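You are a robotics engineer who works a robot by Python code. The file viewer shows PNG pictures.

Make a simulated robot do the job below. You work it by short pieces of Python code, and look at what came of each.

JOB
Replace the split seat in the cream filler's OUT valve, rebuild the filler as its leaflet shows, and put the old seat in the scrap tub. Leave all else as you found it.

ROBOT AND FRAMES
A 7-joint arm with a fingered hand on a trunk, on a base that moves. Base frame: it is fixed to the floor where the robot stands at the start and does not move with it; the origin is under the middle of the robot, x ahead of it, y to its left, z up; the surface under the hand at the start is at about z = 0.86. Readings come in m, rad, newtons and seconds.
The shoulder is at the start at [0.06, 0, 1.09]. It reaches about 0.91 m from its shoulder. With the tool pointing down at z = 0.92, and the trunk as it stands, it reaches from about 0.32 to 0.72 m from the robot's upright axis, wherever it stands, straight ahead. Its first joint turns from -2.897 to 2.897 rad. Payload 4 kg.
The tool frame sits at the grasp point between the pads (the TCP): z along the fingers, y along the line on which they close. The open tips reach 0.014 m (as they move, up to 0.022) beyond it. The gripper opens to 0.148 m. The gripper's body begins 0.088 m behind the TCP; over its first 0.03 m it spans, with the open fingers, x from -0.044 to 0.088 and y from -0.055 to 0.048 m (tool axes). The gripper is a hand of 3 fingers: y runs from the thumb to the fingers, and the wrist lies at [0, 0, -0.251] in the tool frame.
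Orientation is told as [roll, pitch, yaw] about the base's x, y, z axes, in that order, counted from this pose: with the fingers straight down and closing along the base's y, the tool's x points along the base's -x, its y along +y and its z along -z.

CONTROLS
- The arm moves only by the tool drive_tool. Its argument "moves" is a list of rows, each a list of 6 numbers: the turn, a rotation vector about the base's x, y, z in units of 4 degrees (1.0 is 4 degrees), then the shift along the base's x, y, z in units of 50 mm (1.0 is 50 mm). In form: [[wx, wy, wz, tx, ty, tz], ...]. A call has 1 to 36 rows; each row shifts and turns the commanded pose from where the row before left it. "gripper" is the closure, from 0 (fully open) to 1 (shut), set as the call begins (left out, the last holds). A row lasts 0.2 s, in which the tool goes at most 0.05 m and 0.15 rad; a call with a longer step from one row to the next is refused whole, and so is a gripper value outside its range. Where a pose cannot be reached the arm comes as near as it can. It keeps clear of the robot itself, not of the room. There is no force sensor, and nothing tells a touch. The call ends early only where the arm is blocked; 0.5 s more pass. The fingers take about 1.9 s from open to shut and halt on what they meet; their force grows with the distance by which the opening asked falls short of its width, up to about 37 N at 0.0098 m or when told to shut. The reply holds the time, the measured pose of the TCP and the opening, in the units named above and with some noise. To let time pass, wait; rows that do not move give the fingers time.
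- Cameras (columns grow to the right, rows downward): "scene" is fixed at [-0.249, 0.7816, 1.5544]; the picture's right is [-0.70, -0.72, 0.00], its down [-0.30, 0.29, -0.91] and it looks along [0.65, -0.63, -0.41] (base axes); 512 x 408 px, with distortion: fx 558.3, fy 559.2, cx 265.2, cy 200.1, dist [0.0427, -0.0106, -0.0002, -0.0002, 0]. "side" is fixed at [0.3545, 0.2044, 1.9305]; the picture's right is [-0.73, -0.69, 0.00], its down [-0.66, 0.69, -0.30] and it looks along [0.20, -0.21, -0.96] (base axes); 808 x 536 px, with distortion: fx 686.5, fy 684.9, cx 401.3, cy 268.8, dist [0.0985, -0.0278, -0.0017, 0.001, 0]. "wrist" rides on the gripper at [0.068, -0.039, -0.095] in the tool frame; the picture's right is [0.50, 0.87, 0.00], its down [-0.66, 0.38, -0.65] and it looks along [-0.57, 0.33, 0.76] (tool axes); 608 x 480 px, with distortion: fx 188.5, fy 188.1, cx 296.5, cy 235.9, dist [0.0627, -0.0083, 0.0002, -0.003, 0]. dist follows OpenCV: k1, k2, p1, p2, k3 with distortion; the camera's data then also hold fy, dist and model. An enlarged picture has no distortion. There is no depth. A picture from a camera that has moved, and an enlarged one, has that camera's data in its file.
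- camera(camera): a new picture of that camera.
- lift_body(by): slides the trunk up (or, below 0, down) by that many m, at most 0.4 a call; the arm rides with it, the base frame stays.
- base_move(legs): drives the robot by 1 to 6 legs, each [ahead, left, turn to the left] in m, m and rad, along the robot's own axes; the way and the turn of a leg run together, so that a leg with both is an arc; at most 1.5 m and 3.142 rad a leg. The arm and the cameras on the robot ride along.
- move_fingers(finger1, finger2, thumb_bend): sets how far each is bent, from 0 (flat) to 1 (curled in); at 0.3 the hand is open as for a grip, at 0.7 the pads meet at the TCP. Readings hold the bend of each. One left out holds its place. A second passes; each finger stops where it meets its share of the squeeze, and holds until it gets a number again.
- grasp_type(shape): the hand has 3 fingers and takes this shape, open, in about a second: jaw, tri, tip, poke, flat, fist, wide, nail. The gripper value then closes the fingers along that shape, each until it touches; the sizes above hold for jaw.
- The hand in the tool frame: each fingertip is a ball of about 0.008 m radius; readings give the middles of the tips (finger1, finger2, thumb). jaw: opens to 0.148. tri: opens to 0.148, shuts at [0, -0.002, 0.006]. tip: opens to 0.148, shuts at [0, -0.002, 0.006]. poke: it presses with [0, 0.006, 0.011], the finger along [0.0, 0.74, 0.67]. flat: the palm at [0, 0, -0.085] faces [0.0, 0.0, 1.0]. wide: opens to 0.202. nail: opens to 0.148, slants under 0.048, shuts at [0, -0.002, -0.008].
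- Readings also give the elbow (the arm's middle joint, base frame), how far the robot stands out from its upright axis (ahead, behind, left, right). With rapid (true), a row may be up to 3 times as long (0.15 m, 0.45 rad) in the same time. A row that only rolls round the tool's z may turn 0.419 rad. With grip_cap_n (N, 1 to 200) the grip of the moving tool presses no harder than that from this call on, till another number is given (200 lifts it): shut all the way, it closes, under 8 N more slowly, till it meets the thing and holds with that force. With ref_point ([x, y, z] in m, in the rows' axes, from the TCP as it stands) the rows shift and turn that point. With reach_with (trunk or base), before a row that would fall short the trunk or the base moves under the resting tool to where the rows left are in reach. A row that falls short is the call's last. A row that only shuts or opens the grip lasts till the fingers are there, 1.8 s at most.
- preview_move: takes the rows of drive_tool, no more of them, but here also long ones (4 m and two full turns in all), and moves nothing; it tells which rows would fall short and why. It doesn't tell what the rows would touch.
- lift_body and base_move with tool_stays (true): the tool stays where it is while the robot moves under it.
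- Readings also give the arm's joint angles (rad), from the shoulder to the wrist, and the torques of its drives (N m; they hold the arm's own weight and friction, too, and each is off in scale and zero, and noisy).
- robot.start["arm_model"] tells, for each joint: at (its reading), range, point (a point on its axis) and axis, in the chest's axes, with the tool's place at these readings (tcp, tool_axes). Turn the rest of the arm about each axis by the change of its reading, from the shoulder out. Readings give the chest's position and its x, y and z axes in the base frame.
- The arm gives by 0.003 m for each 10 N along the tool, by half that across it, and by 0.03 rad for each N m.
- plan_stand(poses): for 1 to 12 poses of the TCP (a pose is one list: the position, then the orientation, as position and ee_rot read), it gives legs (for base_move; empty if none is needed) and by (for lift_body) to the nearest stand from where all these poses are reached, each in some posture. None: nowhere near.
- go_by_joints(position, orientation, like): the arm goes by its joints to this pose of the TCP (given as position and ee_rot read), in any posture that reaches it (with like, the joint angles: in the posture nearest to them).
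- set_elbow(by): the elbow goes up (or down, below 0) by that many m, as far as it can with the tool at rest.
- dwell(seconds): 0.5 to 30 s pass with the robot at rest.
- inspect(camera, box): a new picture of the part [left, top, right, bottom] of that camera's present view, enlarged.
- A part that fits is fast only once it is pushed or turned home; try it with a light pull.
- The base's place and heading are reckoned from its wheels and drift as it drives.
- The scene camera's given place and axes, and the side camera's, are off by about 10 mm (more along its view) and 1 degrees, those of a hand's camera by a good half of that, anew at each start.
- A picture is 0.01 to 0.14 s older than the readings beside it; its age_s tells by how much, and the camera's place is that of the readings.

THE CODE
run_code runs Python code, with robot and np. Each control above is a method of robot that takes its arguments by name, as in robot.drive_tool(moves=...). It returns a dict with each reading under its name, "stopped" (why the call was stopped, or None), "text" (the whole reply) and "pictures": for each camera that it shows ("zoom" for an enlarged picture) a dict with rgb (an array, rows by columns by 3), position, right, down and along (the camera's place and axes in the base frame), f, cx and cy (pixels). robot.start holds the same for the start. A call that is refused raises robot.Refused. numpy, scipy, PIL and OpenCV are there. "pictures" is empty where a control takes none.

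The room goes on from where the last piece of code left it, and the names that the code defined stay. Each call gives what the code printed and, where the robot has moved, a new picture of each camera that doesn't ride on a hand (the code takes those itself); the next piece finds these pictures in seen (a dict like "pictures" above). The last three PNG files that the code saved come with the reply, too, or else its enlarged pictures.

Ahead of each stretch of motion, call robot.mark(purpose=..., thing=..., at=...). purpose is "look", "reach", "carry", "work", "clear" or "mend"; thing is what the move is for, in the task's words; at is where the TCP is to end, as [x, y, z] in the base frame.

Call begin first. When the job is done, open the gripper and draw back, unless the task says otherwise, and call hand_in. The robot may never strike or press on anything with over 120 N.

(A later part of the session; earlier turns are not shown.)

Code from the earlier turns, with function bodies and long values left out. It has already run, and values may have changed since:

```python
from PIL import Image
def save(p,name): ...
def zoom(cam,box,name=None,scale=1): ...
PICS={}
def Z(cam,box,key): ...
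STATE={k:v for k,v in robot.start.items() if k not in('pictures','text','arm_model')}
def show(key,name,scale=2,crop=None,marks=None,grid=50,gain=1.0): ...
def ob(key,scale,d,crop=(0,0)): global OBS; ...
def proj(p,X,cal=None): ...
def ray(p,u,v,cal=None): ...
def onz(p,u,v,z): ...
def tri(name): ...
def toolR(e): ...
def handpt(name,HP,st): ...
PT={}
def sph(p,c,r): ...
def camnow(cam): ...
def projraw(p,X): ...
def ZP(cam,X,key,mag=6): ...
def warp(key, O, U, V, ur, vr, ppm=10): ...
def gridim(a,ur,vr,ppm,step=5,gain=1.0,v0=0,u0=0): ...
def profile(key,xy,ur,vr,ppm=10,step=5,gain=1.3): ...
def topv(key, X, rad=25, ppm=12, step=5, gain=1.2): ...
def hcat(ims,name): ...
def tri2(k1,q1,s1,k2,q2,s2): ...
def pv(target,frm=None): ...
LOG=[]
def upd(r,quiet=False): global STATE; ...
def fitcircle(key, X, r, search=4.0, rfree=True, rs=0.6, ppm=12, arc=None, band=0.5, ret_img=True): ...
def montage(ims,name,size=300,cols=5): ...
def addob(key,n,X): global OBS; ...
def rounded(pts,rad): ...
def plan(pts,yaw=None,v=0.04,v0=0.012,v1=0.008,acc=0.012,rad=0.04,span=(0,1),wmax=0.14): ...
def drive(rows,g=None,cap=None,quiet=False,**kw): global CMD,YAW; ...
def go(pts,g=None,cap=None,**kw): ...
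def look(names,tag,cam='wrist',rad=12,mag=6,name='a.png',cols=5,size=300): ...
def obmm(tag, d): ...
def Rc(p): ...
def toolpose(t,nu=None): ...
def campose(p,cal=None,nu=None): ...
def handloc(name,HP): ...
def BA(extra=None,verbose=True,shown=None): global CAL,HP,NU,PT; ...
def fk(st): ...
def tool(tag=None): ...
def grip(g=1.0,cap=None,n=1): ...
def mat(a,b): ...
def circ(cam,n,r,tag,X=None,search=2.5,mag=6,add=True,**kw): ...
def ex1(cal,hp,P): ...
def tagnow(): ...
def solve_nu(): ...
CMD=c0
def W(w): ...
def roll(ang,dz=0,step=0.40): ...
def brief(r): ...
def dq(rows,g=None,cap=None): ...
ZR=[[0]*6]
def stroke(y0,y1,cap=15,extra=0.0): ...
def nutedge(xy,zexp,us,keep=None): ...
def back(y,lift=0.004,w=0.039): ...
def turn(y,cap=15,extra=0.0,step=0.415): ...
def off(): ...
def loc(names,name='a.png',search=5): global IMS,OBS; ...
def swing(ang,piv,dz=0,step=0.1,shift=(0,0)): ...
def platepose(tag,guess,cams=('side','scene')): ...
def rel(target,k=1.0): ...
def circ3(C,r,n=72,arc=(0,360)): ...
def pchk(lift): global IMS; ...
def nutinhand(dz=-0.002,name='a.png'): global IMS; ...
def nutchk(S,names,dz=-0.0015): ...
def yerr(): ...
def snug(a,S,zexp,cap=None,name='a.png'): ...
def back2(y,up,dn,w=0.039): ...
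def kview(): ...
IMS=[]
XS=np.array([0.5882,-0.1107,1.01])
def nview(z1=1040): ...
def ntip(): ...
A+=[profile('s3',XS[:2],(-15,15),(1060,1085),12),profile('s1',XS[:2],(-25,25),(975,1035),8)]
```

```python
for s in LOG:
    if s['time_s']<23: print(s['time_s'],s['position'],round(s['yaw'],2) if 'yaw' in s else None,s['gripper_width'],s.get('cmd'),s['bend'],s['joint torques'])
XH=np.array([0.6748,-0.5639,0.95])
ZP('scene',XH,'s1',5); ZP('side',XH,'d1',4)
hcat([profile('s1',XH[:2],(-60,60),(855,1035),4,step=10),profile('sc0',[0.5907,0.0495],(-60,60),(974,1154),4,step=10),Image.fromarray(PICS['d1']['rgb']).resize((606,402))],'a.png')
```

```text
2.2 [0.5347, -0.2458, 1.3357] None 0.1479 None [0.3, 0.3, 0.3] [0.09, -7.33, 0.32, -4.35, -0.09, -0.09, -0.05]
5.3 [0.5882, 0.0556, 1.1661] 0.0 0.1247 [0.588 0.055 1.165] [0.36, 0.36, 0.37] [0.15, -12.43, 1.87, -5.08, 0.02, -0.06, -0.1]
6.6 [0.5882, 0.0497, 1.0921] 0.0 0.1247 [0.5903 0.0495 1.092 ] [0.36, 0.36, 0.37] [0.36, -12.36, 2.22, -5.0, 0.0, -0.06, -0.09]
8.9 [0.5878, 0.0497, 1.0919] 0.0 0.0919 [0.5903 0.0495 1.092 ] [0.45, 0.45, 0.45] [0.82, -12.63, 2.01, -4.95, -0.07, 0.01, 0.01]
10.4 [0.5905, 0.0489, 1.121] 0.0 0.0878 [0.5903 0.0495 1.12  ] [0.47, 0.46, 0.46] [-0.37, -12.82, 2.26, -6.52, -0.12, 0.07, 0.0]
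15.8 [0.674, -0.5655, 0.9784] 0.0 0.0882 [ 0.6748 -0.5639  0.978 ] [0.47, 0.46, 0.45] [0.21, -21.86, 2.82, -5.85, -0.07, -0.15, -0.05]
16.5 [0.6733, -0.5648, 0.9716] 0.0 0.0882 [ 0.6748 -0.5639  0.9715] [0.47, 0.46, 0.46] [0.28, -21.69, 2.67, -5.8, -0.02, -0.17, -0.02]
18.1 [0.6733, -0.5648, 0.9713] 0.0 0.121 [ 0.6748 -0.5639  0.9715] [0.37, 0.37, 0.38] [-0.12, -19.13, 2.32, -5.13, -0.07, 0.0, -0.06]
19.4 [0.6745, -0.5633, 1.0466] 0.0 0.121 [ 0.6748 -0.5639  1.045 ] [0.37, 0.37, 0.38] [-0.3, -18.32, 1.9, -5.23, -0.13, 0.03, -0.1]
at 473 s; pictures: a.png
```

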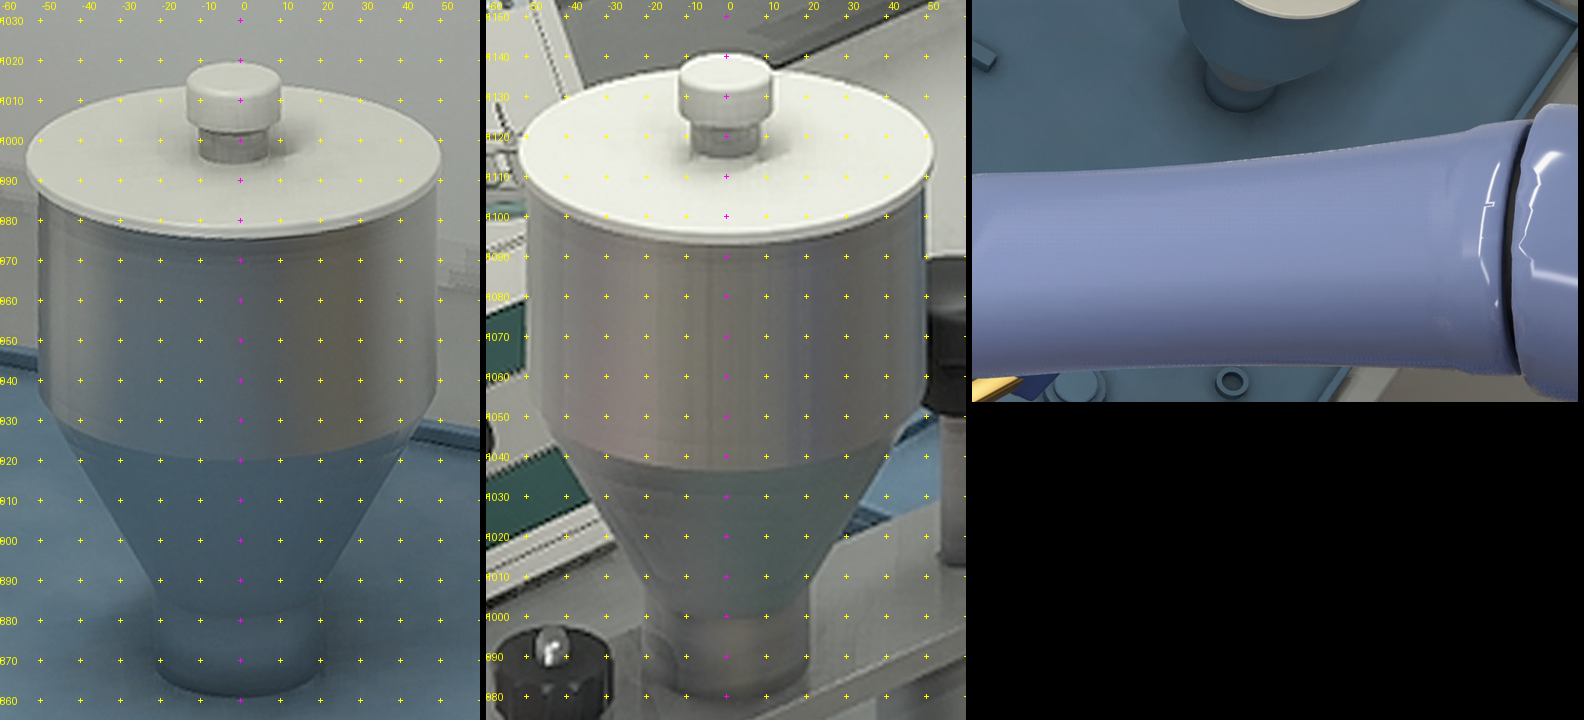

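```python
robot.mark(purpose='clear',thing='nozzle',at=[0.588,-0.111,1.10])
r=drive([[0,0,0,0,0,-0.0022/0.05]]+ZR+plan([CMD+[0,0,0.07]],v=0.025,v0=0.005,v1=0.025)[:0],g=W(0.032))
r=go([[CMD[0],CMD[1],1.10]],v=0.03,v0=0.01,v1=0.03)
robot.mark(purpose='reach',thing='hopper',at=[0.675,-0.564,0.972])
r=go([[CMD[0]+0.005,CMD[1]-0.02,1.115],[0.674,-0.564,1.09],[0.674,-0.564,1.03]],g=W(0.126),yaw=0.0,v=0.045,v0=0.02,v1=0.008,rad=0.04)
x=loc(['cupA','cupB','pegB'],name='c.png')
IMS=[]
CL=circ('wrist','lidm',52,tagnow()+'w',X=[0.676,-0.563,0.997],search=6,mag=1.5,add=False,rs=1.0,ppm=4)
print('lid - tool mm',np.round((CL-x)*1000,1))
ZP('scene',XH,'s1',5); ZP('wrist',XH,'w1',1.5)
hcat([profile('s1',XH[:2],(-70,70),(855,1035),3.5,step=10),IMS[0][1].resize((450,450)),Image.fromarray(PICS['w1']['rgb'])],'a.png')
```

```text
t 473.4 pos [0.5868, -0.1108, 1.0316] rot [0.004, 0.001, 0.782] w 0.0131 stopped None
  tips [[0.0123, 0.0071, 0.0055], [-0.013, 0.0064, 0.0055], [0.0003, -0.012, 0.0054]] bend [0.67, 0.68, 0.67]
  q [0.592, 0.297, 0.963, 1.913, -0.274, 1.073, -1.873] tq [0.11, -9.19, 2.34, -5.03, -0.03, -0.01, -0.08] chest [0.1411, -0.201, 1.0894]
  cmd [ 0.5868 -0.1112  1.0308] 0.785 err mm [0.  0.4 0.8]
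t 474.9 pos [0.5865, -0.1108, 1.1016] rot [0.001, -0.003, 0.783] w 0.0302 stopped None
  tips [[0.0204, 0.0109, 0.0056], [-0.021, 0.0121, 0.0062], [0.0002, -0.0244, 0.0054]] bend [0.62, 0.61, 0.62]
  q [0.672, 0.213, 1.037, 1.768, -0.19, 1.269, -1.946] tq [-0.46, -7.03, 1.52, -5.35, -0.19, 0.05, -0.08] chest [0.1411, -0.2009, 1.0887]
  cmd [ 0.5868 -0.1112  1.1   ] 0.785 err mm [-0.3  0.4  1.6]
t 478.1 pos [0.6737, -0.5636, 1.0315] rot [0.001, 0.0, -0.001] w 0.1237 stopped None
  tips [[0.0622, 0.0351, 0.007], [-0.0617, 0.0359, 0.0064], [0.0001, -0.0712, 0.006]] bend [0.36, 0.36, 0.37]
  q [0.892, 0.871, 0.557, 0.897, -0.417, 1.464, -2.037] tq [0.49, -18.7, 2.52, -4.58, -0.13, -0.11, -0.1] chest [0.1411, -0.2011, 1.0893]
  cmd [ 0.674 -0.564  1.03 ] -0.0 err mm [-0.3  0.4  1.5]
   cupA d mm [-2.03  0.35] r 6.01 inl 0.9
   cupB d mm [-2.07  0.35] r 6.03 inl 0.96
   pegB d mm [3.92 3.91] r 12.2 inl 0.36
  TRUE [ 0.676  -0.5644  1.0317] rpy [0.0005 0.0021 0.0005] -cmd mm [ 1.99 -0.37  1.71] nu [-0.  -0.5 -0.1  1.9 -0.2 -0.2] res [ 0.2 -0.  -0.3  0.1]
w478.1_wlidm [ 0.6762 -0.5644  0.997 ] d mm [ 0.21 -1.43] r 51.31 inl 0.78
lid - tool mm [  0.2  -0.1 -34.7]
at 478 s; pictures: scene, side, c.png, a.png
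```

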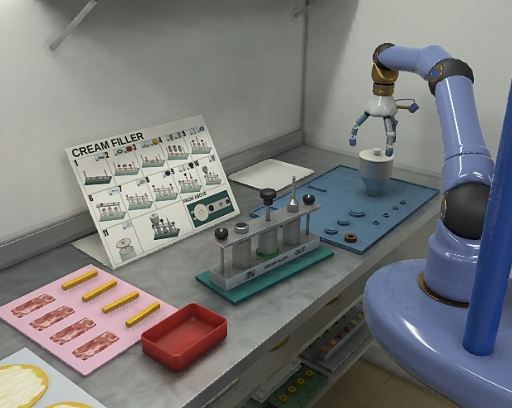

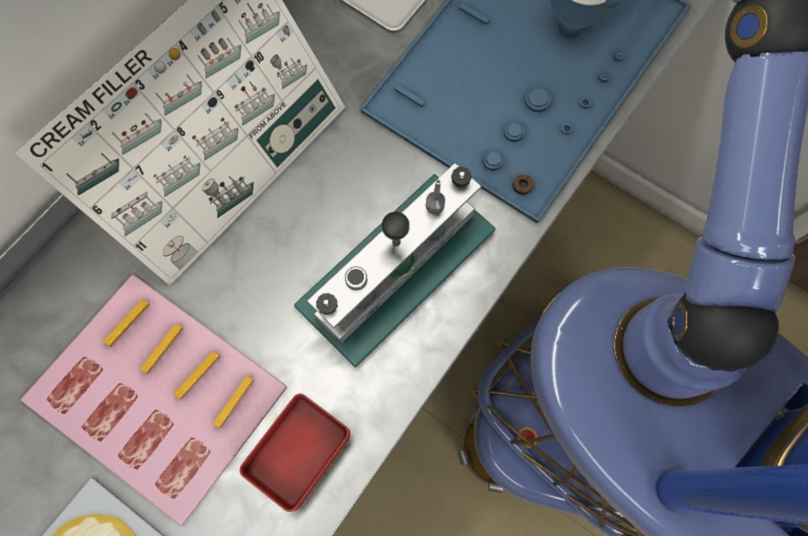

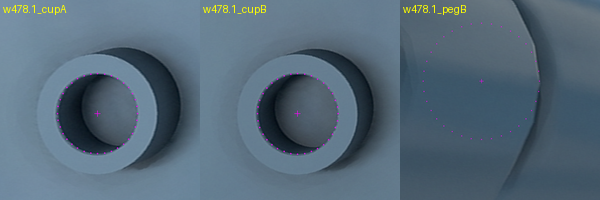

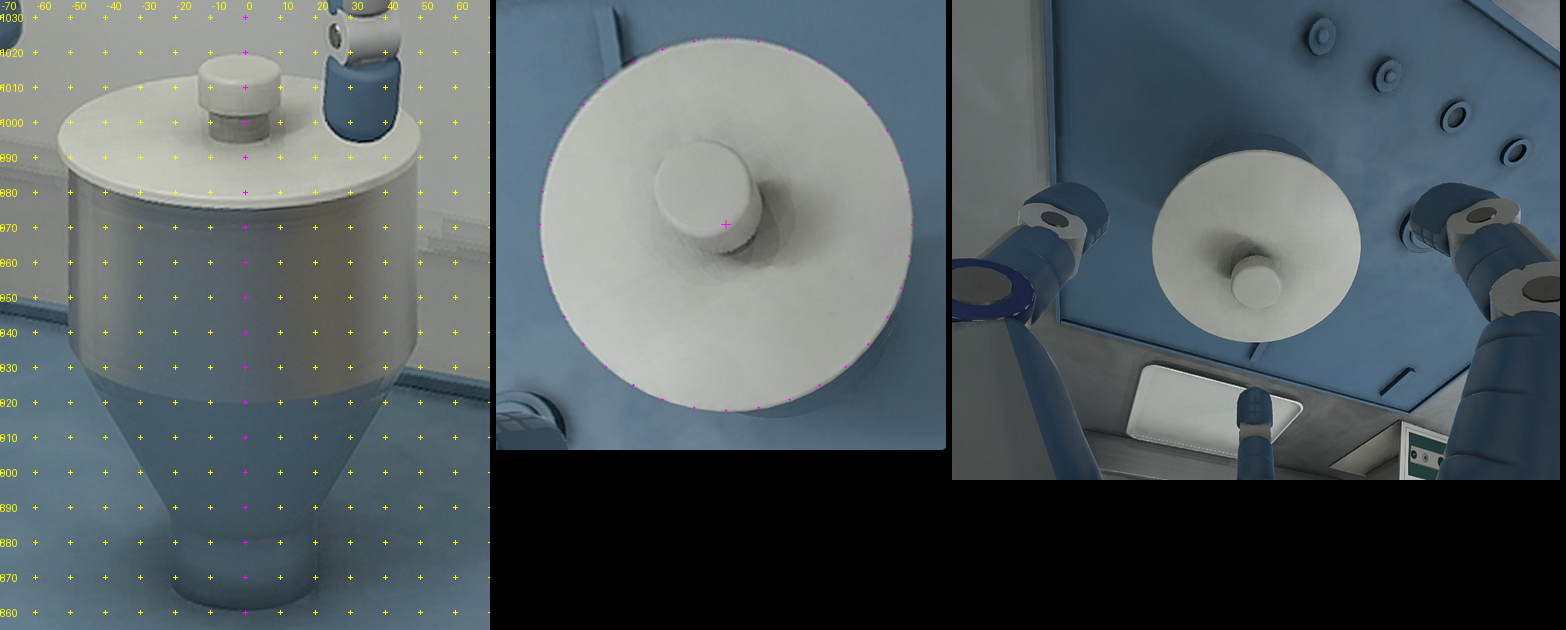

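```python
r=go([[0.6742,-0.564,0.9705]],v=0.02,v0=0.008,v1=0.004,acc=0.006)
r=grip(1.0,22,n=3)
x0=loc(['cupA','cupB'],name=None); tool()
ZP('scene',XH,'s1',5); A=[profile('s1',XH[:2],(-70,70),(855,1035),3.5,step=10)]
robot.mark(purpose='carry',thing='hopper',at=[0.5907,0.0495,1.091])
r=go([CMD+[0,0,0.03]],v=0.02,v0=0.004,v1=0.015,acc=0.006)
x=loc(['cupA','cupB'],name=None); tool()
ZP('scene',XH+[0,0,0.03],'s1',5); A.append(profile('s1',XH[:2],(-70,70),(885,1065),3.5,step=10))
hcat(A,'a.png')
```

```text
t 479.7 pos [0.6745, -0.5644, 0.9708] rot [0.001, 0.0, 0.0] w 0.1237 stopped None
  tips [[0.0622, 0.0351, 0.007], [-0.0617, 0.0359, 0.0064], [0.0001, -0.0712, 0.006]] bend [0.36, 0.36, 0.37]
  q [0.909, 0.906, 0.538, 1.025, -0.429, 1.311, -2.012] tq [0.45, -19.17, 2.95, -4.73, -0.06, -0.12, -0.06] chest [0.1411, -0.2011, 1.0893]
  cmd [ 0.6742 -0.564   0.9705] -0.0 err mm [ 0.3 -0.4  0.3]
t 481.9 pos [0.6746, -0.5644, 0.9709] rot [-0.001, 0.0, 0.0] w 0.0917 stopped None
  tips [[0.0459, 0.0275, 0.0055], [-0.0459, 0.026, 0.0061], [0.0, -0.0559, 0.0062]] bend [0.46, 0.46, 0.45]
  q [0.908, 0.906, 0.538, 1.025, -0.429, 1.311, -2.012] tq [0.41, -19.35, 2.68, -4.98, -0.17, -0.04, -0.06] chest [0.1412, -0.2011, 1.0893]
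  cmd [ 0.6742 -0.564   0.9705] -0.0 err mm [ 0.4 -0.4  0.4]
   cupA d mm [-1.96  1.48] r 6.0 inl 0.94
   cupB d mm [-2.01  1.3 ] r 6.03 inl 0.89
  TRUE [ 0.6764 -0.5644  0.9715] rpy [0.0009 0.0001 0.0019] -cmd mm [ 2.2  -0.37  1.03] nu [-0.2 -0.4  0.2  1.7 -0.7 -0.7] res [ 0.2 -0.1 -0.5  0.1]
  tool(cam) [ 0.6764 -0.5644  0.9715] rpy [0.0009 0.0001 0.0019] -cmd mm [ 2.2 -0.4  1. ] tips mid [ 0.  -0.8  5.9] radii [53.5 52.8 55.9]
t 483.1 pos [0.673, -0.5631, 1.0021] rot [0.001, -0.002, 0.0] w 0.0917 stopped None
  tips [[0.0459, 0.0275, 0.0055], [-0.0459, 0.026, 0.0061], [0.0, -0.0559, 0.0062]] bend [0.46, 0.46, 0.45]
  q [0.902, 0.88, 0.543, 0.974, -0.415, 1.382, -2.026] tq [-0.35, -20.62, 2.83, -5.98, -0.09, -0.01, -0.06] chest [0.1413, -0.2012, 1.0892]
  cmd [ 0.6742 -0.564   1.0005] -0.0 err mm [-1.2  0.9  1.6]
   cupA d mm [-1.17  1.03] r 6.01 inl 0.91
   cupB d mm [-1.28  0.94] r 6.02 inl 0.94
  TRUE [ 0.6758 -0.5641  1.0016] rpy [0.002  0.0009 0.0008] -cmd mm [ 1.64 -0.12  1.08] nu [-0.1 -0.4  0.3  1.1 -0.6 -0.4] res [ 0.3 -0.2 -0.5  0.2]
  tool(cam) [ 0.6758 -0.5641  1.0016] rpy [0.002  0.0009 0.0008] -cmd mm [ 1.6 -0.1  1.1] tips mid [ 0.  -0.8  5.9] radii [53.5 52.8 55.9]
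at 483 s; pictures: scene, side, a.png
```

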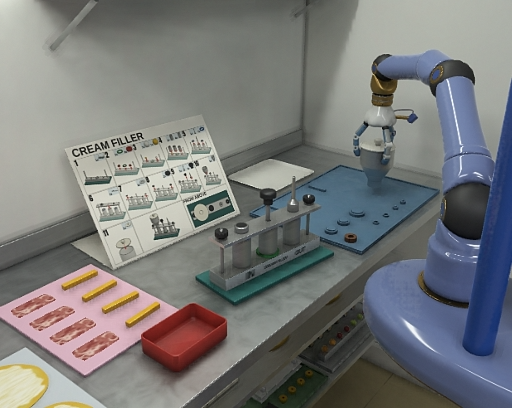

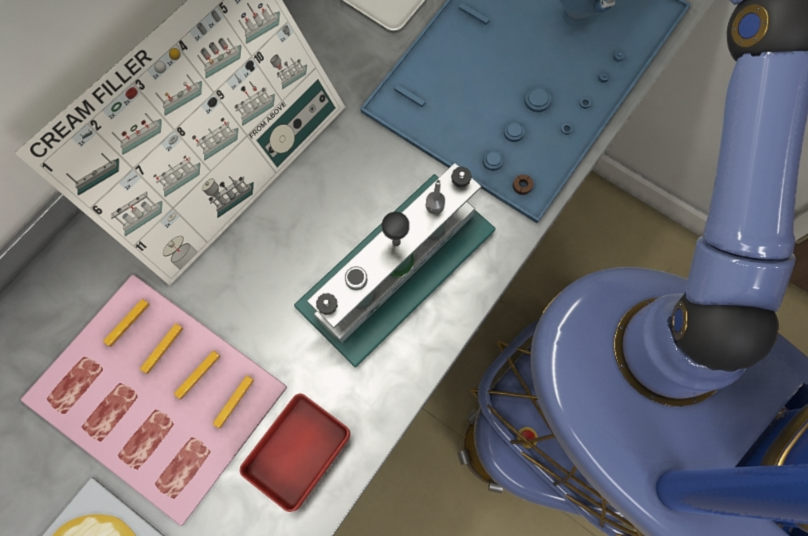

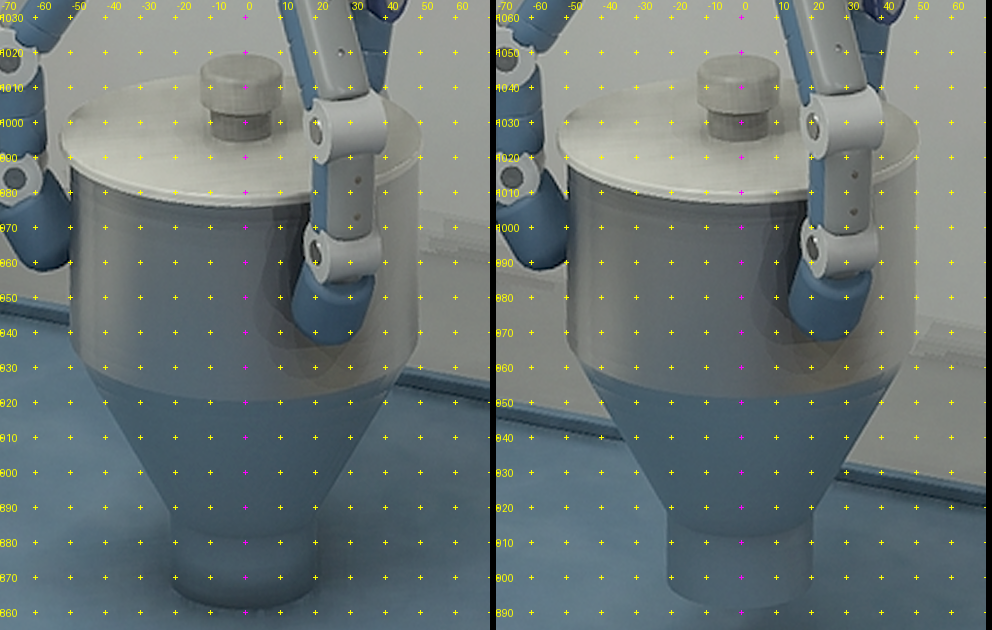

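```python
r=go([[0.68,-0.53,1.06],[0.70,-0.28,1.13],[0.69,0.049,1.13],[0.5897,0.0488,1.128],[0.5897,0.0488,1.112]],v=0.035,v0=0.015,v1=0.004,acc=0.008,rad=0.05)
x=loc(['spig','studOUT'][1:]+['studIN'],name='c.png')
XC=np.array([0.5910,0.0492,1.005])
def hview():
    ZP('scene',XC,'s1',6); ZP('wrist',XC,'w1',4); ZP('side',XC,'d1',6)
    hcat([profile('s1',XC[:2],(-30,30),(975,1040),8),profile('w1',XC[:2],(-30,30),(940,1030),5.8),Image.fromarray(PICS['d1']['rgb']).resize((606,402))],'a.png')
hview()
```

```text
t 488.4 pos [0.5887, 0.0494, 1.1116] rot [0.001, -0.002, 0.0] w 0.0914 stopped None
  tips [[0.0459, 0.0275, 0.0055], [-0.0451, 0.0264, 0.006], [-0.0004, -0.0551, 0.0054]] bend [0.46, 0.46, 0.45]
  q [0.017, 0.4, 0.808, 1.485, -0.291, 1.377, -0.768] tq [0.05, -12.65, 2.43, -6.46, -0.01, 0.05, -0.1] chest [0.1413, -0.2007, 1.0893]
  cmd [0.5897 0.0488 1.112 ] -0.0 err mm [-1.   0.6 -0.4]
   studOUT d mm [-1006.61  -585.69] r 1173.34 inl 0.01
   studIN d mm [1.65 0.5 ] r 2.9 inl 0.38
  TRUE [0.5891 0.0493 1.1128] rpy [-0.0008 -0.0009  0.0013] -cmd mm [-0.57  0.52  0.83] nu [0. 0. 0. 0. 0. 0.] res []
at 488 s; pictures: scene, side, c.png, a.png
```

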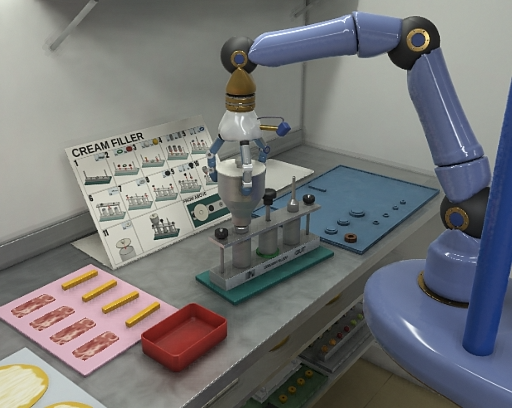

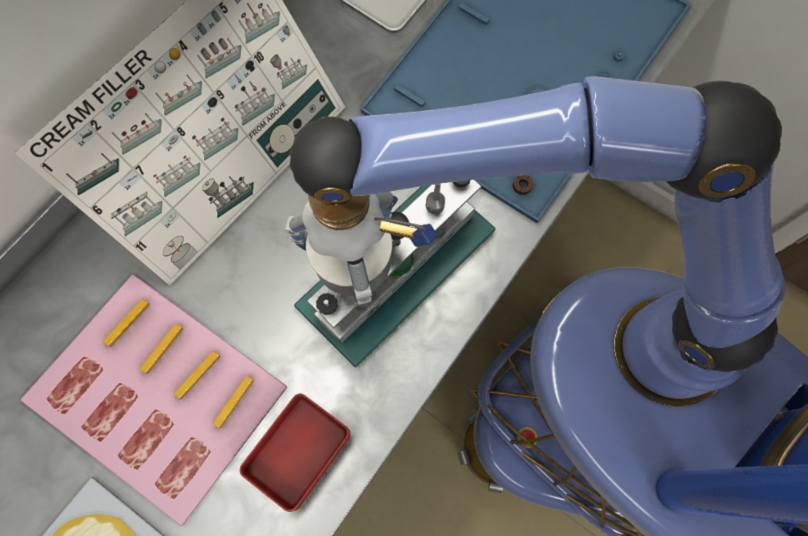

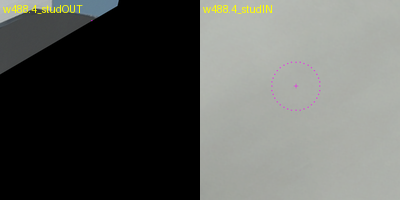

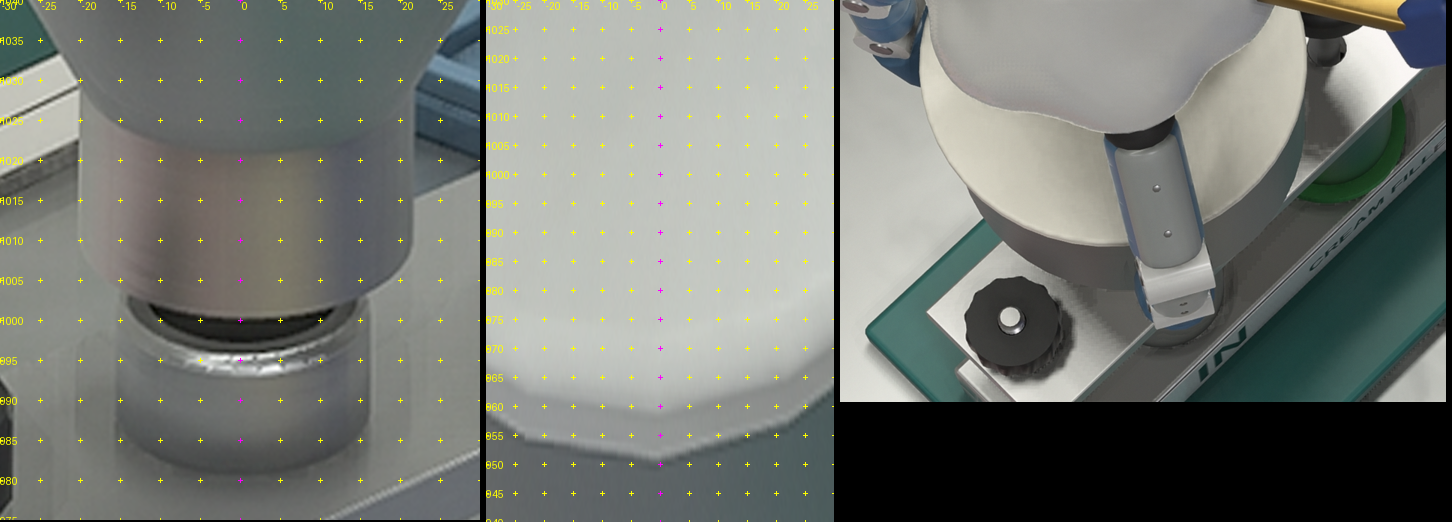

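```python
IMS=[]; tg=tagnow()
zl=1.1128+0.0255
rs=[]
for cam in('side','scene'):
    k=tg+cam; C=circ(cam,'lid',51.5,k,X=[0.5905,0.049,zl],search=5,mag=4,add=False,rs=0.8,ppm=5); rs.append(ray(k+'lid',*proj(k+'lid',C)))
A=sum(np.eye(3)-np.outer(d,d) for t,d in rs); b=sum((np.eye(3)-np.outer(d,d))@t for t,d in rs); L=np.linalg.solve(A,b); print('lid centre',L,np.round((L-XC)*1000,2))
Cw=circ('wrist','lid',51.5,tg+'w',X=[0.5891,0.049,zl],search=5,mag=1.2,add=False,rs=0.8,ppm=5); print('lid-tool',np.round((Cw-toolpose(STATE['time_s'])[1])*1000,1))
Cb=circ('side','hb',50,tg+'sb',X=[0.5905,0.049,1.1128-0.1028+0.0683],search=5,mag=4,add=False,rs=0.3,ppm=5)
montage(IMS,'a.png',380,4)
ZP('scene',[*XC[:2],1.08],'s1',4)
hcat([profile('s1',XC[:2],(-60,60),(990,1175),4,step=10),profile('sc0',XC[:2],(-60,60),(969,1154),4,step=10)],'b.png')
```

```text
w488.4_sidelid [0.5902 0.0497 1.1383] d mm [-0.31  0.72] r 52.01 inl 0.46
w488.4_scenelid [0.5905 0.0496 1.1383] d mm [0.03 0.65] r 51.74 inl 0.3
lid centre [0.5902 0.0498 1.1384] [ -0.79   0.61 133.43]
w488.4_wlid [0.5883 0.0489 1.1383] d mm [-0.79 -0.15] r 50.89 inl 0.37
lid-tool [-0.8 -0.5 25.5]
w488.4_sbhb [0.5912 0.0478 1.0783] d mm [ 0.66 -1.17] r 49.83 inl 0.4
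at 488 s; pictures: a.png, b.png
```

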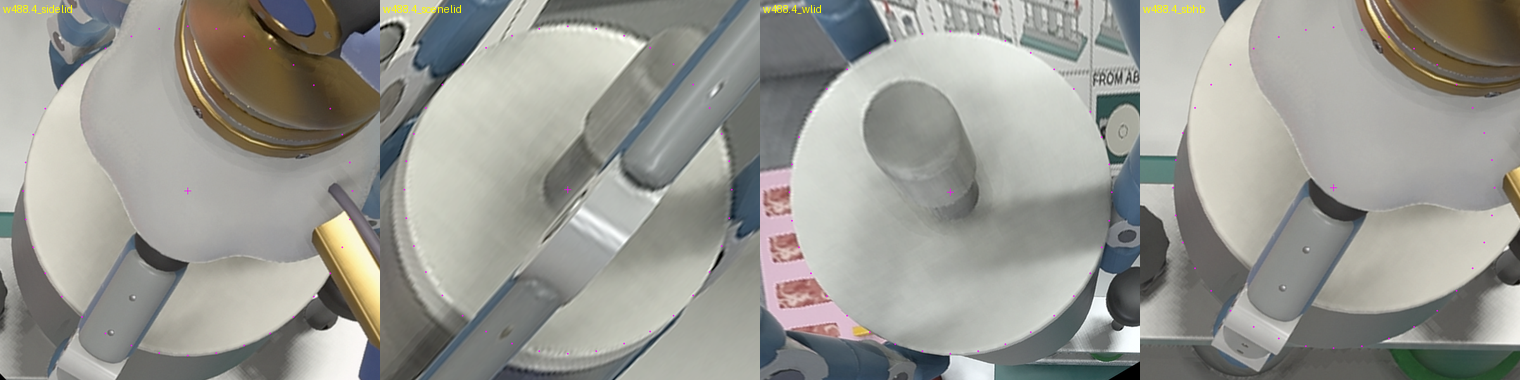

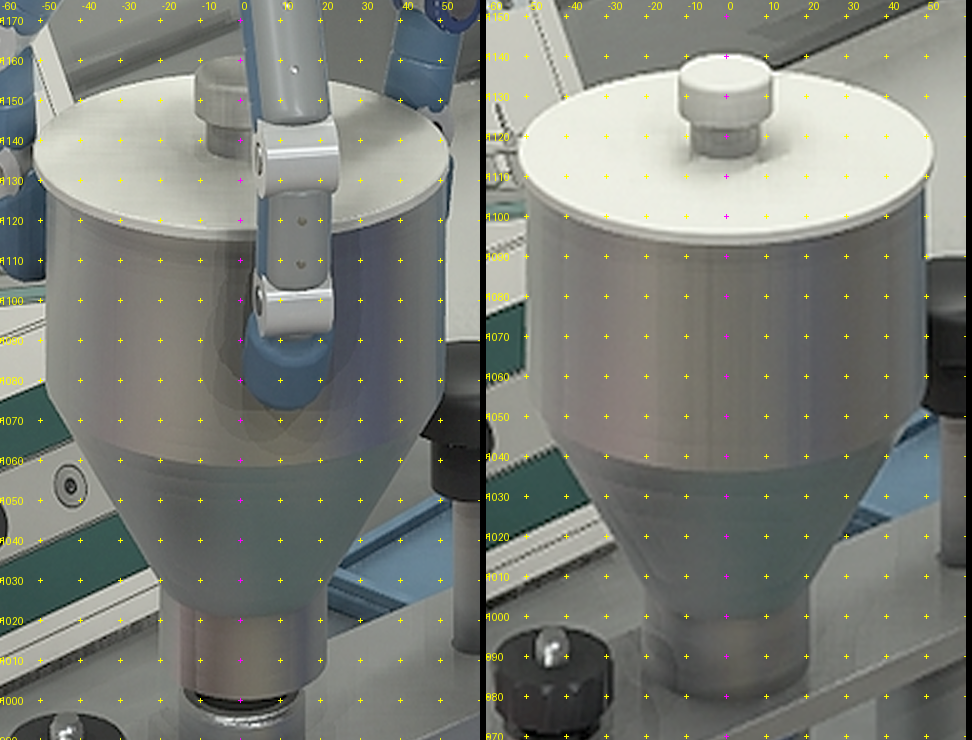

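```python
r=go([CMD+[0.0001,0.0004,-0.003],CMD+[0.0001,0.0004,-0.013]],v=0.003,v0=0.002,v1=0.002,acc=0.001,rad=0.001)
tool()
def hview2(name='b.png'):
    ZP('scene',[*XC[:2],1.06],'s1',4); ZP('scene',XC,'s2',6)
    hcat([profile('s1',XC[:2],(-60,60),(969,1154),4,step=10),profile('sc0',XC[:2],(-60,60),(969,1154),4,step=10),profile('s2',XC[:2],(-30,30),(970,1040),8)],name)
hview2()
```

```text
t 490.0 pos [0.5902, 0.0494, 1.1005] rot [0.001, -0.002, 0.0] w 0.0862 stopped None
  tips [[0.0438, 0.0246, 0.0057], [-0.0428, 0.0259, 0.0061], [0.0007, -0.0529, 0.0051]] bend [0.47, 0.48, 0.46]
  q [0.016, 0.408, 0.803, 1.511, -0.297, 1.346, -0.761] tq [0.51, -13.66, 2.66, -5.76, -0.08, -0.01, -0.07] chest [0.1412, -0.2008, 1.0893]
  cmd [0.5898 0.0492 1.099 ] -0.0 err mm [0.4 0.2 1.5]
  tool(cam) [0.5918 0.0496 1.1006] rpy [0.0014 0.0014 0.0027] -cmd mm [2.  0.4 1.6] tips mid [ 0.6 -0.8  5.6] radii [50.2 50.  52.9]
at 490 s; pictures: scene, side, b.png
```

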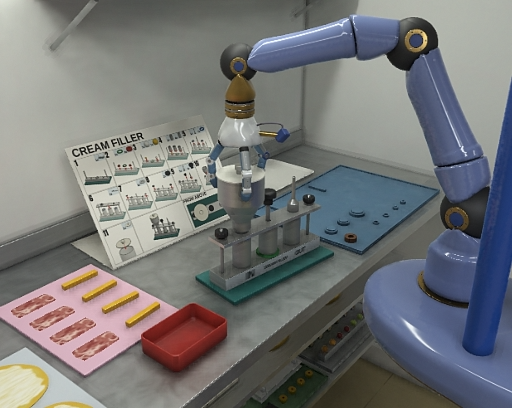

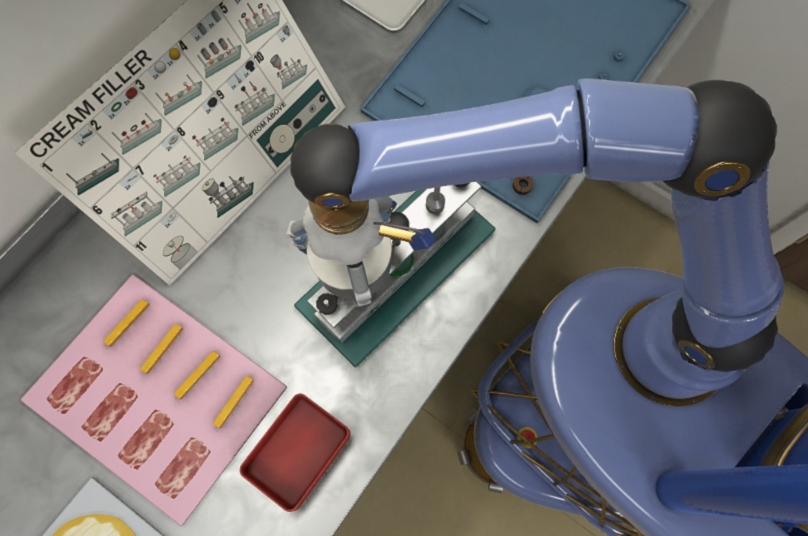

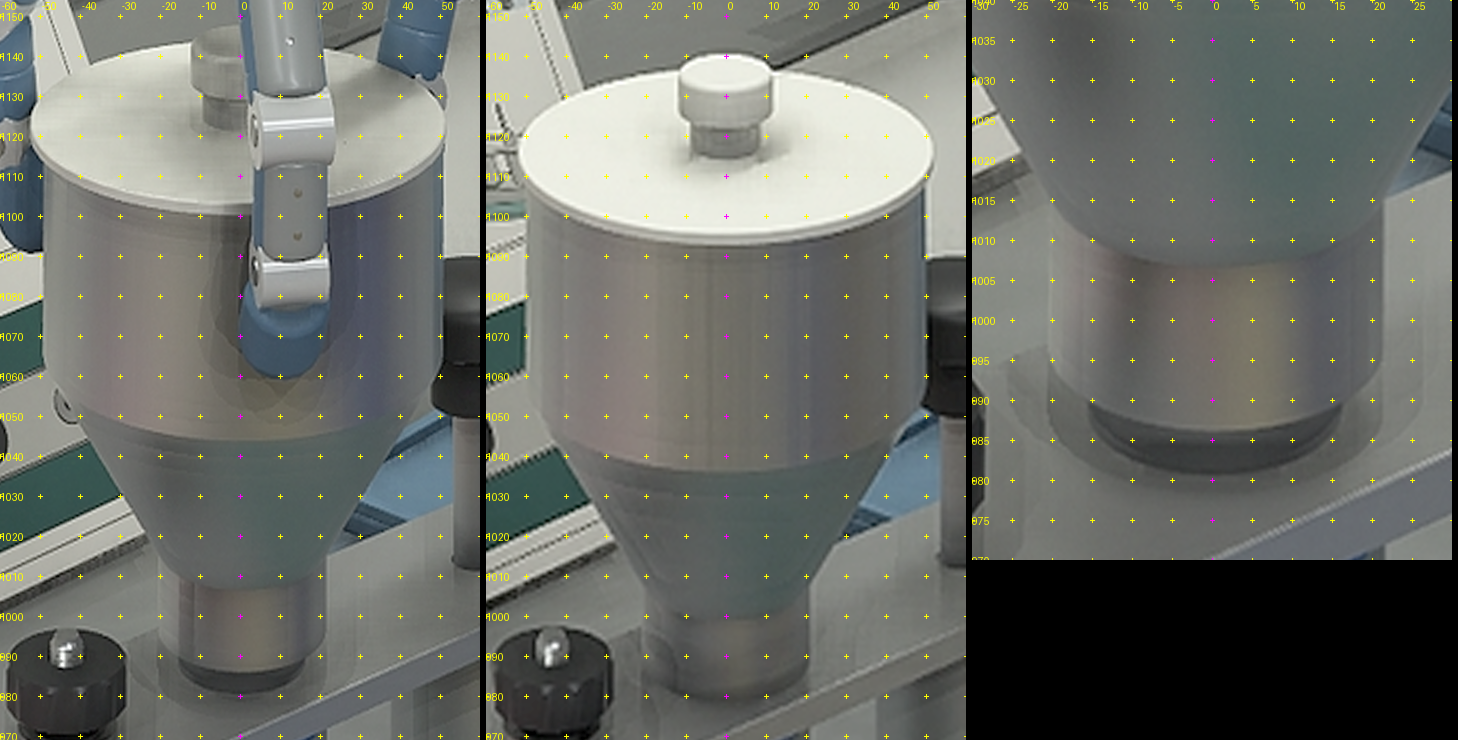

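```python
robot.mark(purpose='work',thing='hopper',at=[0.5907,0.0495,1.091])
r=go([CMD+[-0.0003,0,-0.0145]],v=0.003,v0=0.002,v1=0.0015,acc=0.001)
tool(); hview2()
```

```text
t 491.3 pos [0.5895, 0.0507, 1.0913] rot [0.001, -0.002, 0.001] w 0.0857 stopped None
  tips [[0.044, 0.0253, 0.0054], [-0.0428, 0.0259, 0.0061], [0.0008, -0.0519, 0.006]] bend [0.47, 0.48, 0.46]
  q [0.014, 0.415, 0.799, 1.532, -0.302, 1.319, -0.757] tq [-0.21, -6.41, 0.76, -0.27, -0.06, 0.62, 0.03] chest [0.1397, -0.2, 1.0902]
  cmd [0.5895 0.0492 1.0845] -0.0 err mm [0.  1.5 6.8]
  tool(cam) [0.5905 0.0501 1.0924] rpy [ 0.0023 -0.0008  0.0036] -cmd mm [1.  0.9 7.9] tips mid [ 0.7 -0.2  5.8] radii [50.8 50.  51.9]
at 491 s; pictures: scene, side, b.png
```

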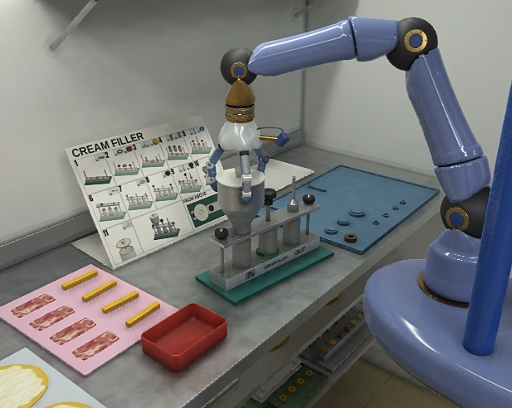

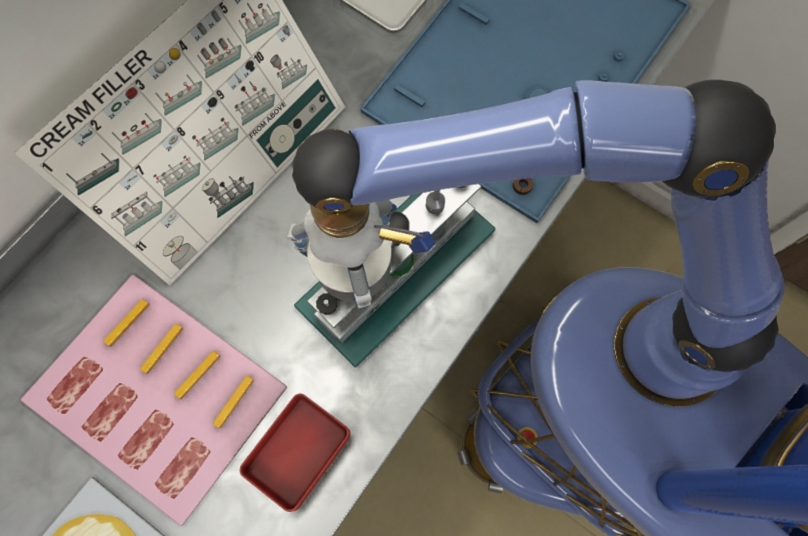

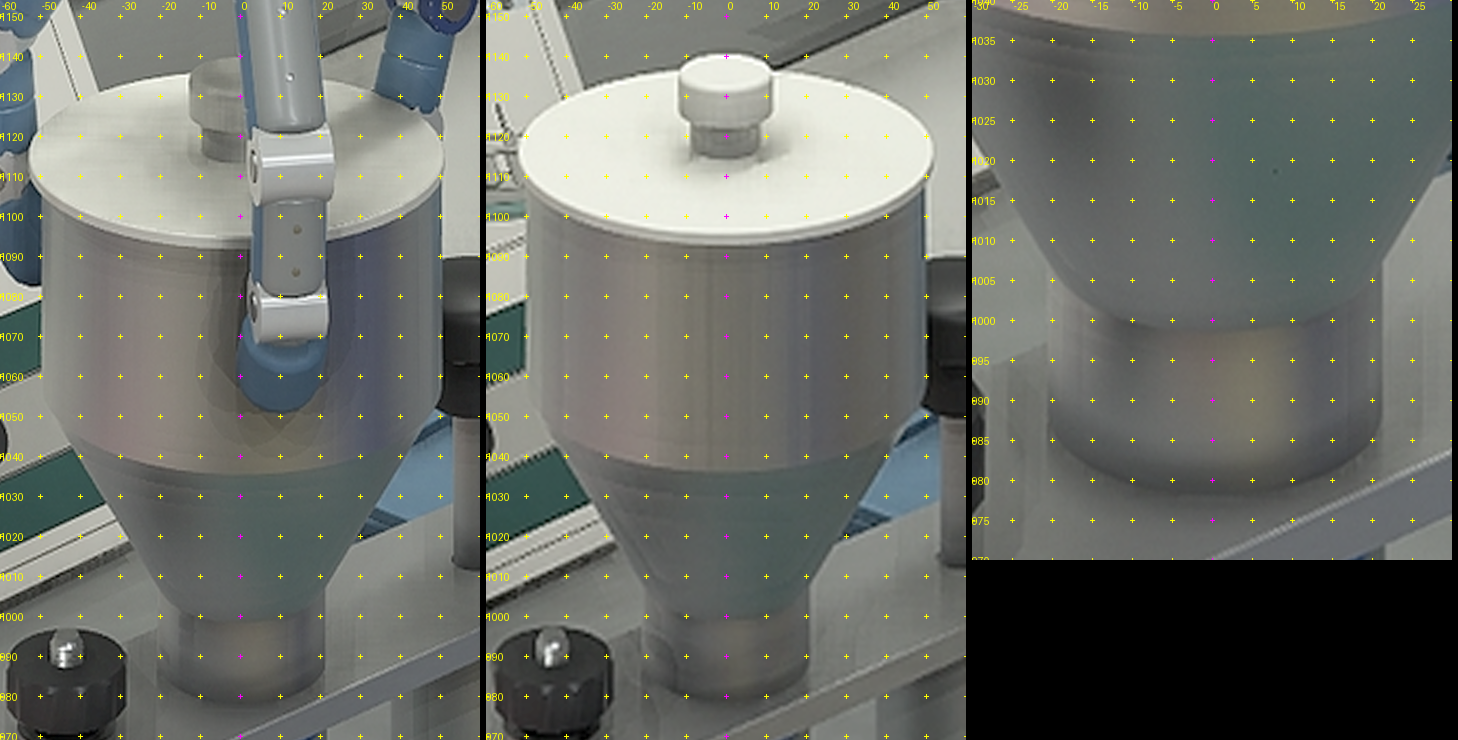

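```python
A0=profile('s2',XC[:2],(-30,30),(970,1040),8)
r=go([[CMD[0],CMD[1],1.0942]],v=0.003,v0=0.002,v1=0.0015,acc=0.001)
tool(); hview2('a.png')
hcat([A0,profile('s2',XC[:2],(-30,30),(970,1040),8)],'b.png')
```

```text
t 492.5 pos [0.5902, 0.0523, 1.0933] rot [0.0, 0.001, 0.002] w 0.0858 stopped None
  tips [[0.044, 0.0253, 0.0054], [-0.0428, 0.0259, 0.0061], [0.0008, -0.0519, 0.006]] bend [0.47, 0.48, 0.46]
  q [0.014, 0.414, 0.799, 1.527, -0.298, 1.328, -0.761] tq [0.27, -15.88, 2.86, -7.84, -0.09, 0.69, 0.01] chest [0.1416, -0.2, 1.0906]
  cmd [0.5895 0.0492 1.0942] -0.0 err mm [ 0.7  3.1 -0.9]
  tool(cam) [0.5914 0.051  1.0944] rpy [0.0007 0.0039 0.0036] -cmd mm [1.9 1.8 0.2] tips mid [ 0.7 -0.2  5.8] radii [50.8 50.  51.9]
at 493 s; pictures: scene, side, a.png, b.png
```

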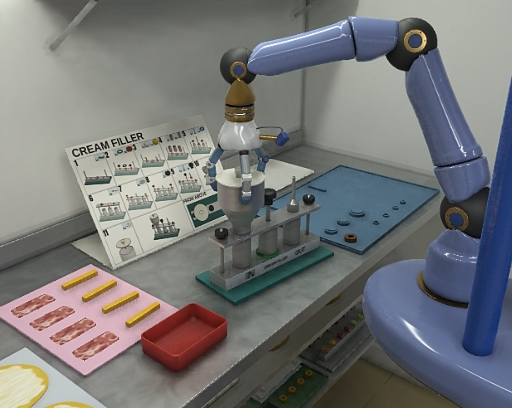

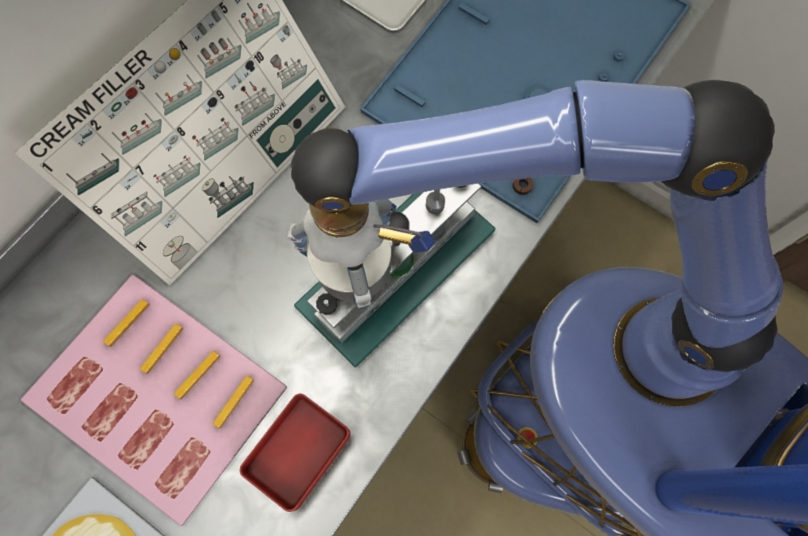

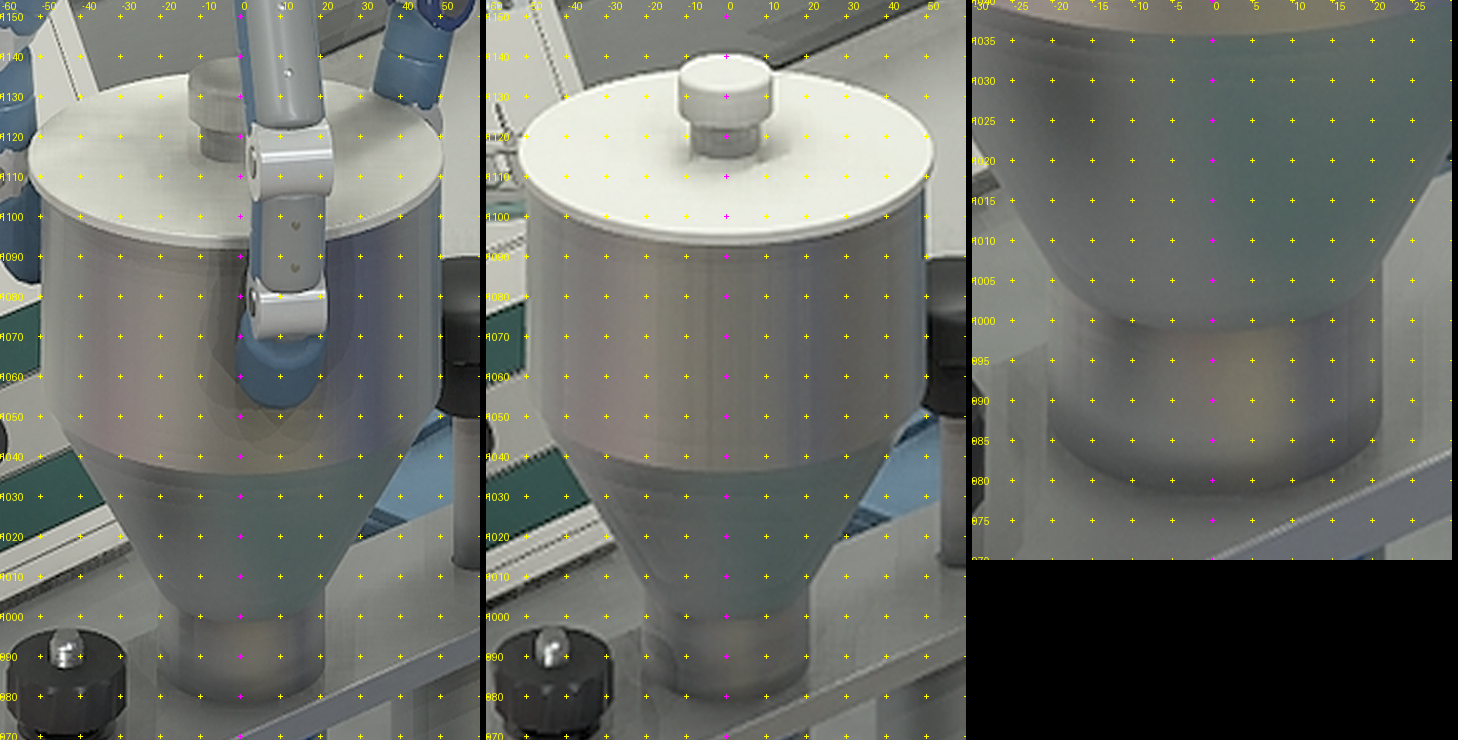

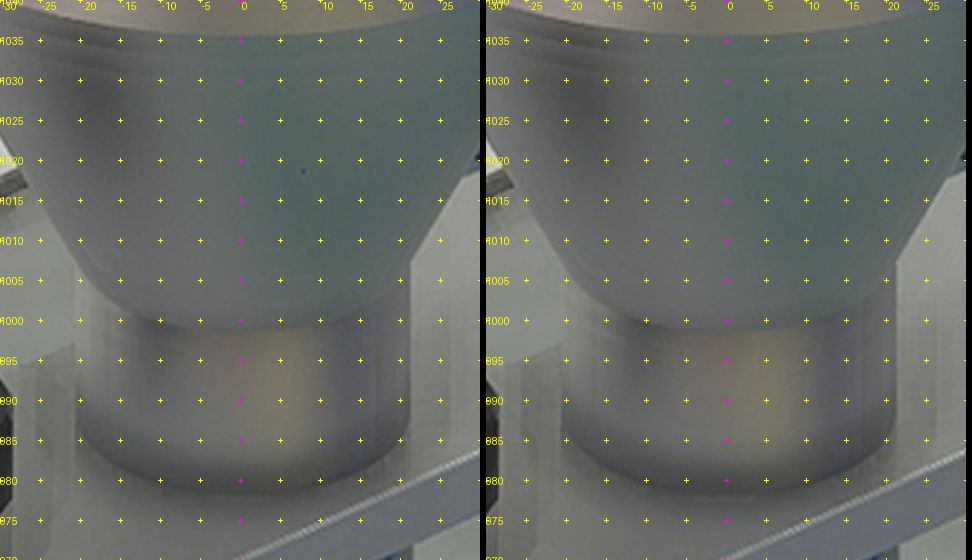

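```python
robot.mark(purpose='clear',thing='hopper',at=[0.59,0.05,1.17])
r=drive([[0,0,0,0,0.0005/0.05,-0.002/0.05]]+ZR*5+plan([CMD+[0,0,0.075]],v=0.025,v0=0.006,v1=0.025),g=W(0.124))
robot.mark(purpose='reach',thing='old seat',at=[0.5367,-0.2772,0.884])
r=go([[0.56,-0.08,1.16],[0.5355,-0.2778,1.06],[0.5355,-0.2778,0.915]],g=W(0.048),yaw=0.384,v=0.04,v0=0.02,v1=0.006,rad=0.05)
x=loc(['pegA','pegB','cupA','cupB'],name='c.png')
IMS=[]; XO=np.array([0.5367,-0.2772,0.8804])
C=circ('wrist','olds',16,tagnow()+'w',X=XO,search=5,mag=3,add=False)
print('seat - tool mm',np.round((C-x)*1000,1))
ZP('wrist',XO,'w1',2.5); hcat([IMS[0][1].resize((400,400)),Image.fromarray(PICS['w1']['rgb'])],'a.png')
```

```text
t 495.2 pos [0.5881, 0.0486, 1.1685] rot [0.001, -0.003, 0.0] w 0.1243 stopped None
  tips [[0.0602, 0.0355, 0.0057], [-0.0608, 0.0353, 0.0062], [-0.0006, -0.0704, 0.0054]] bend [0.36, 0.37, 0.37]
  q [-0.016, 0.387, 0.805, 1.318, -0.276, 1.546, -0.787] tq [-0.39, -11.37, 2.06, -5.09, -0.11, -0.03, -0.03] chest [0.1412, -0.2005, 1.0908]
  cmd [0.5895 0.0497 1.1672] -0.0 err mm [-1.4 -1.1  1.3]
t 498.5 pos [0.5347, -0.2772, 0.9156] rot [0.001, 0.002, 0.384] w 0.0483 stopped None
  tips [[0.0271, 0.0155, 0.0057], [-0.0269, 0.0156, 0.0061], [0.0001, -0.032, 0.0053]] bend [0.57, 0.57, 0.57]
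  q [0.635, 0.29, 0.457, 2.25, -0.215, 0.644, -1.979] tq [-0.16, -10.1, 1.11, -3.32, -0.07, -0.14, 0.0] chest [0.1406, -0.1999, 1.0911]
  cmd [ 0.5355 -0.2778  0.915 ] 0.384 err mm [-0.8  0.6  0.6]
   pegA d mm [-0.21  0.55] r 12.39 inl 0.54
   pegB d mm [-0.24  0.49] r 12.38 inl 0.62
   cupA d mm [-0.31  0.67] r 6.0 inl 0.57
   cupB d mm [5. 5.] r 5.7 inl 0.0
  TRUE [ 0.5364 -0.2778  0.9158] rpy [0.0002 0.0044 0.3856] -cmd mm [ 0.91 -0.04  0.82] nu [-0.3  0.1  0.4  0.1 -0.5  0.2] res [ 0.3 -0.1 -0.3  0.1]
w498.5_wolds [ 0.5364 -0.2776  0.8804] d mm [-0.26 -0.38] r 15.94 inl 0.92
seat - tool mm [  0.    0.3 -35.4]
at 499 s; pictures: scene, side, c.png, a.png
```

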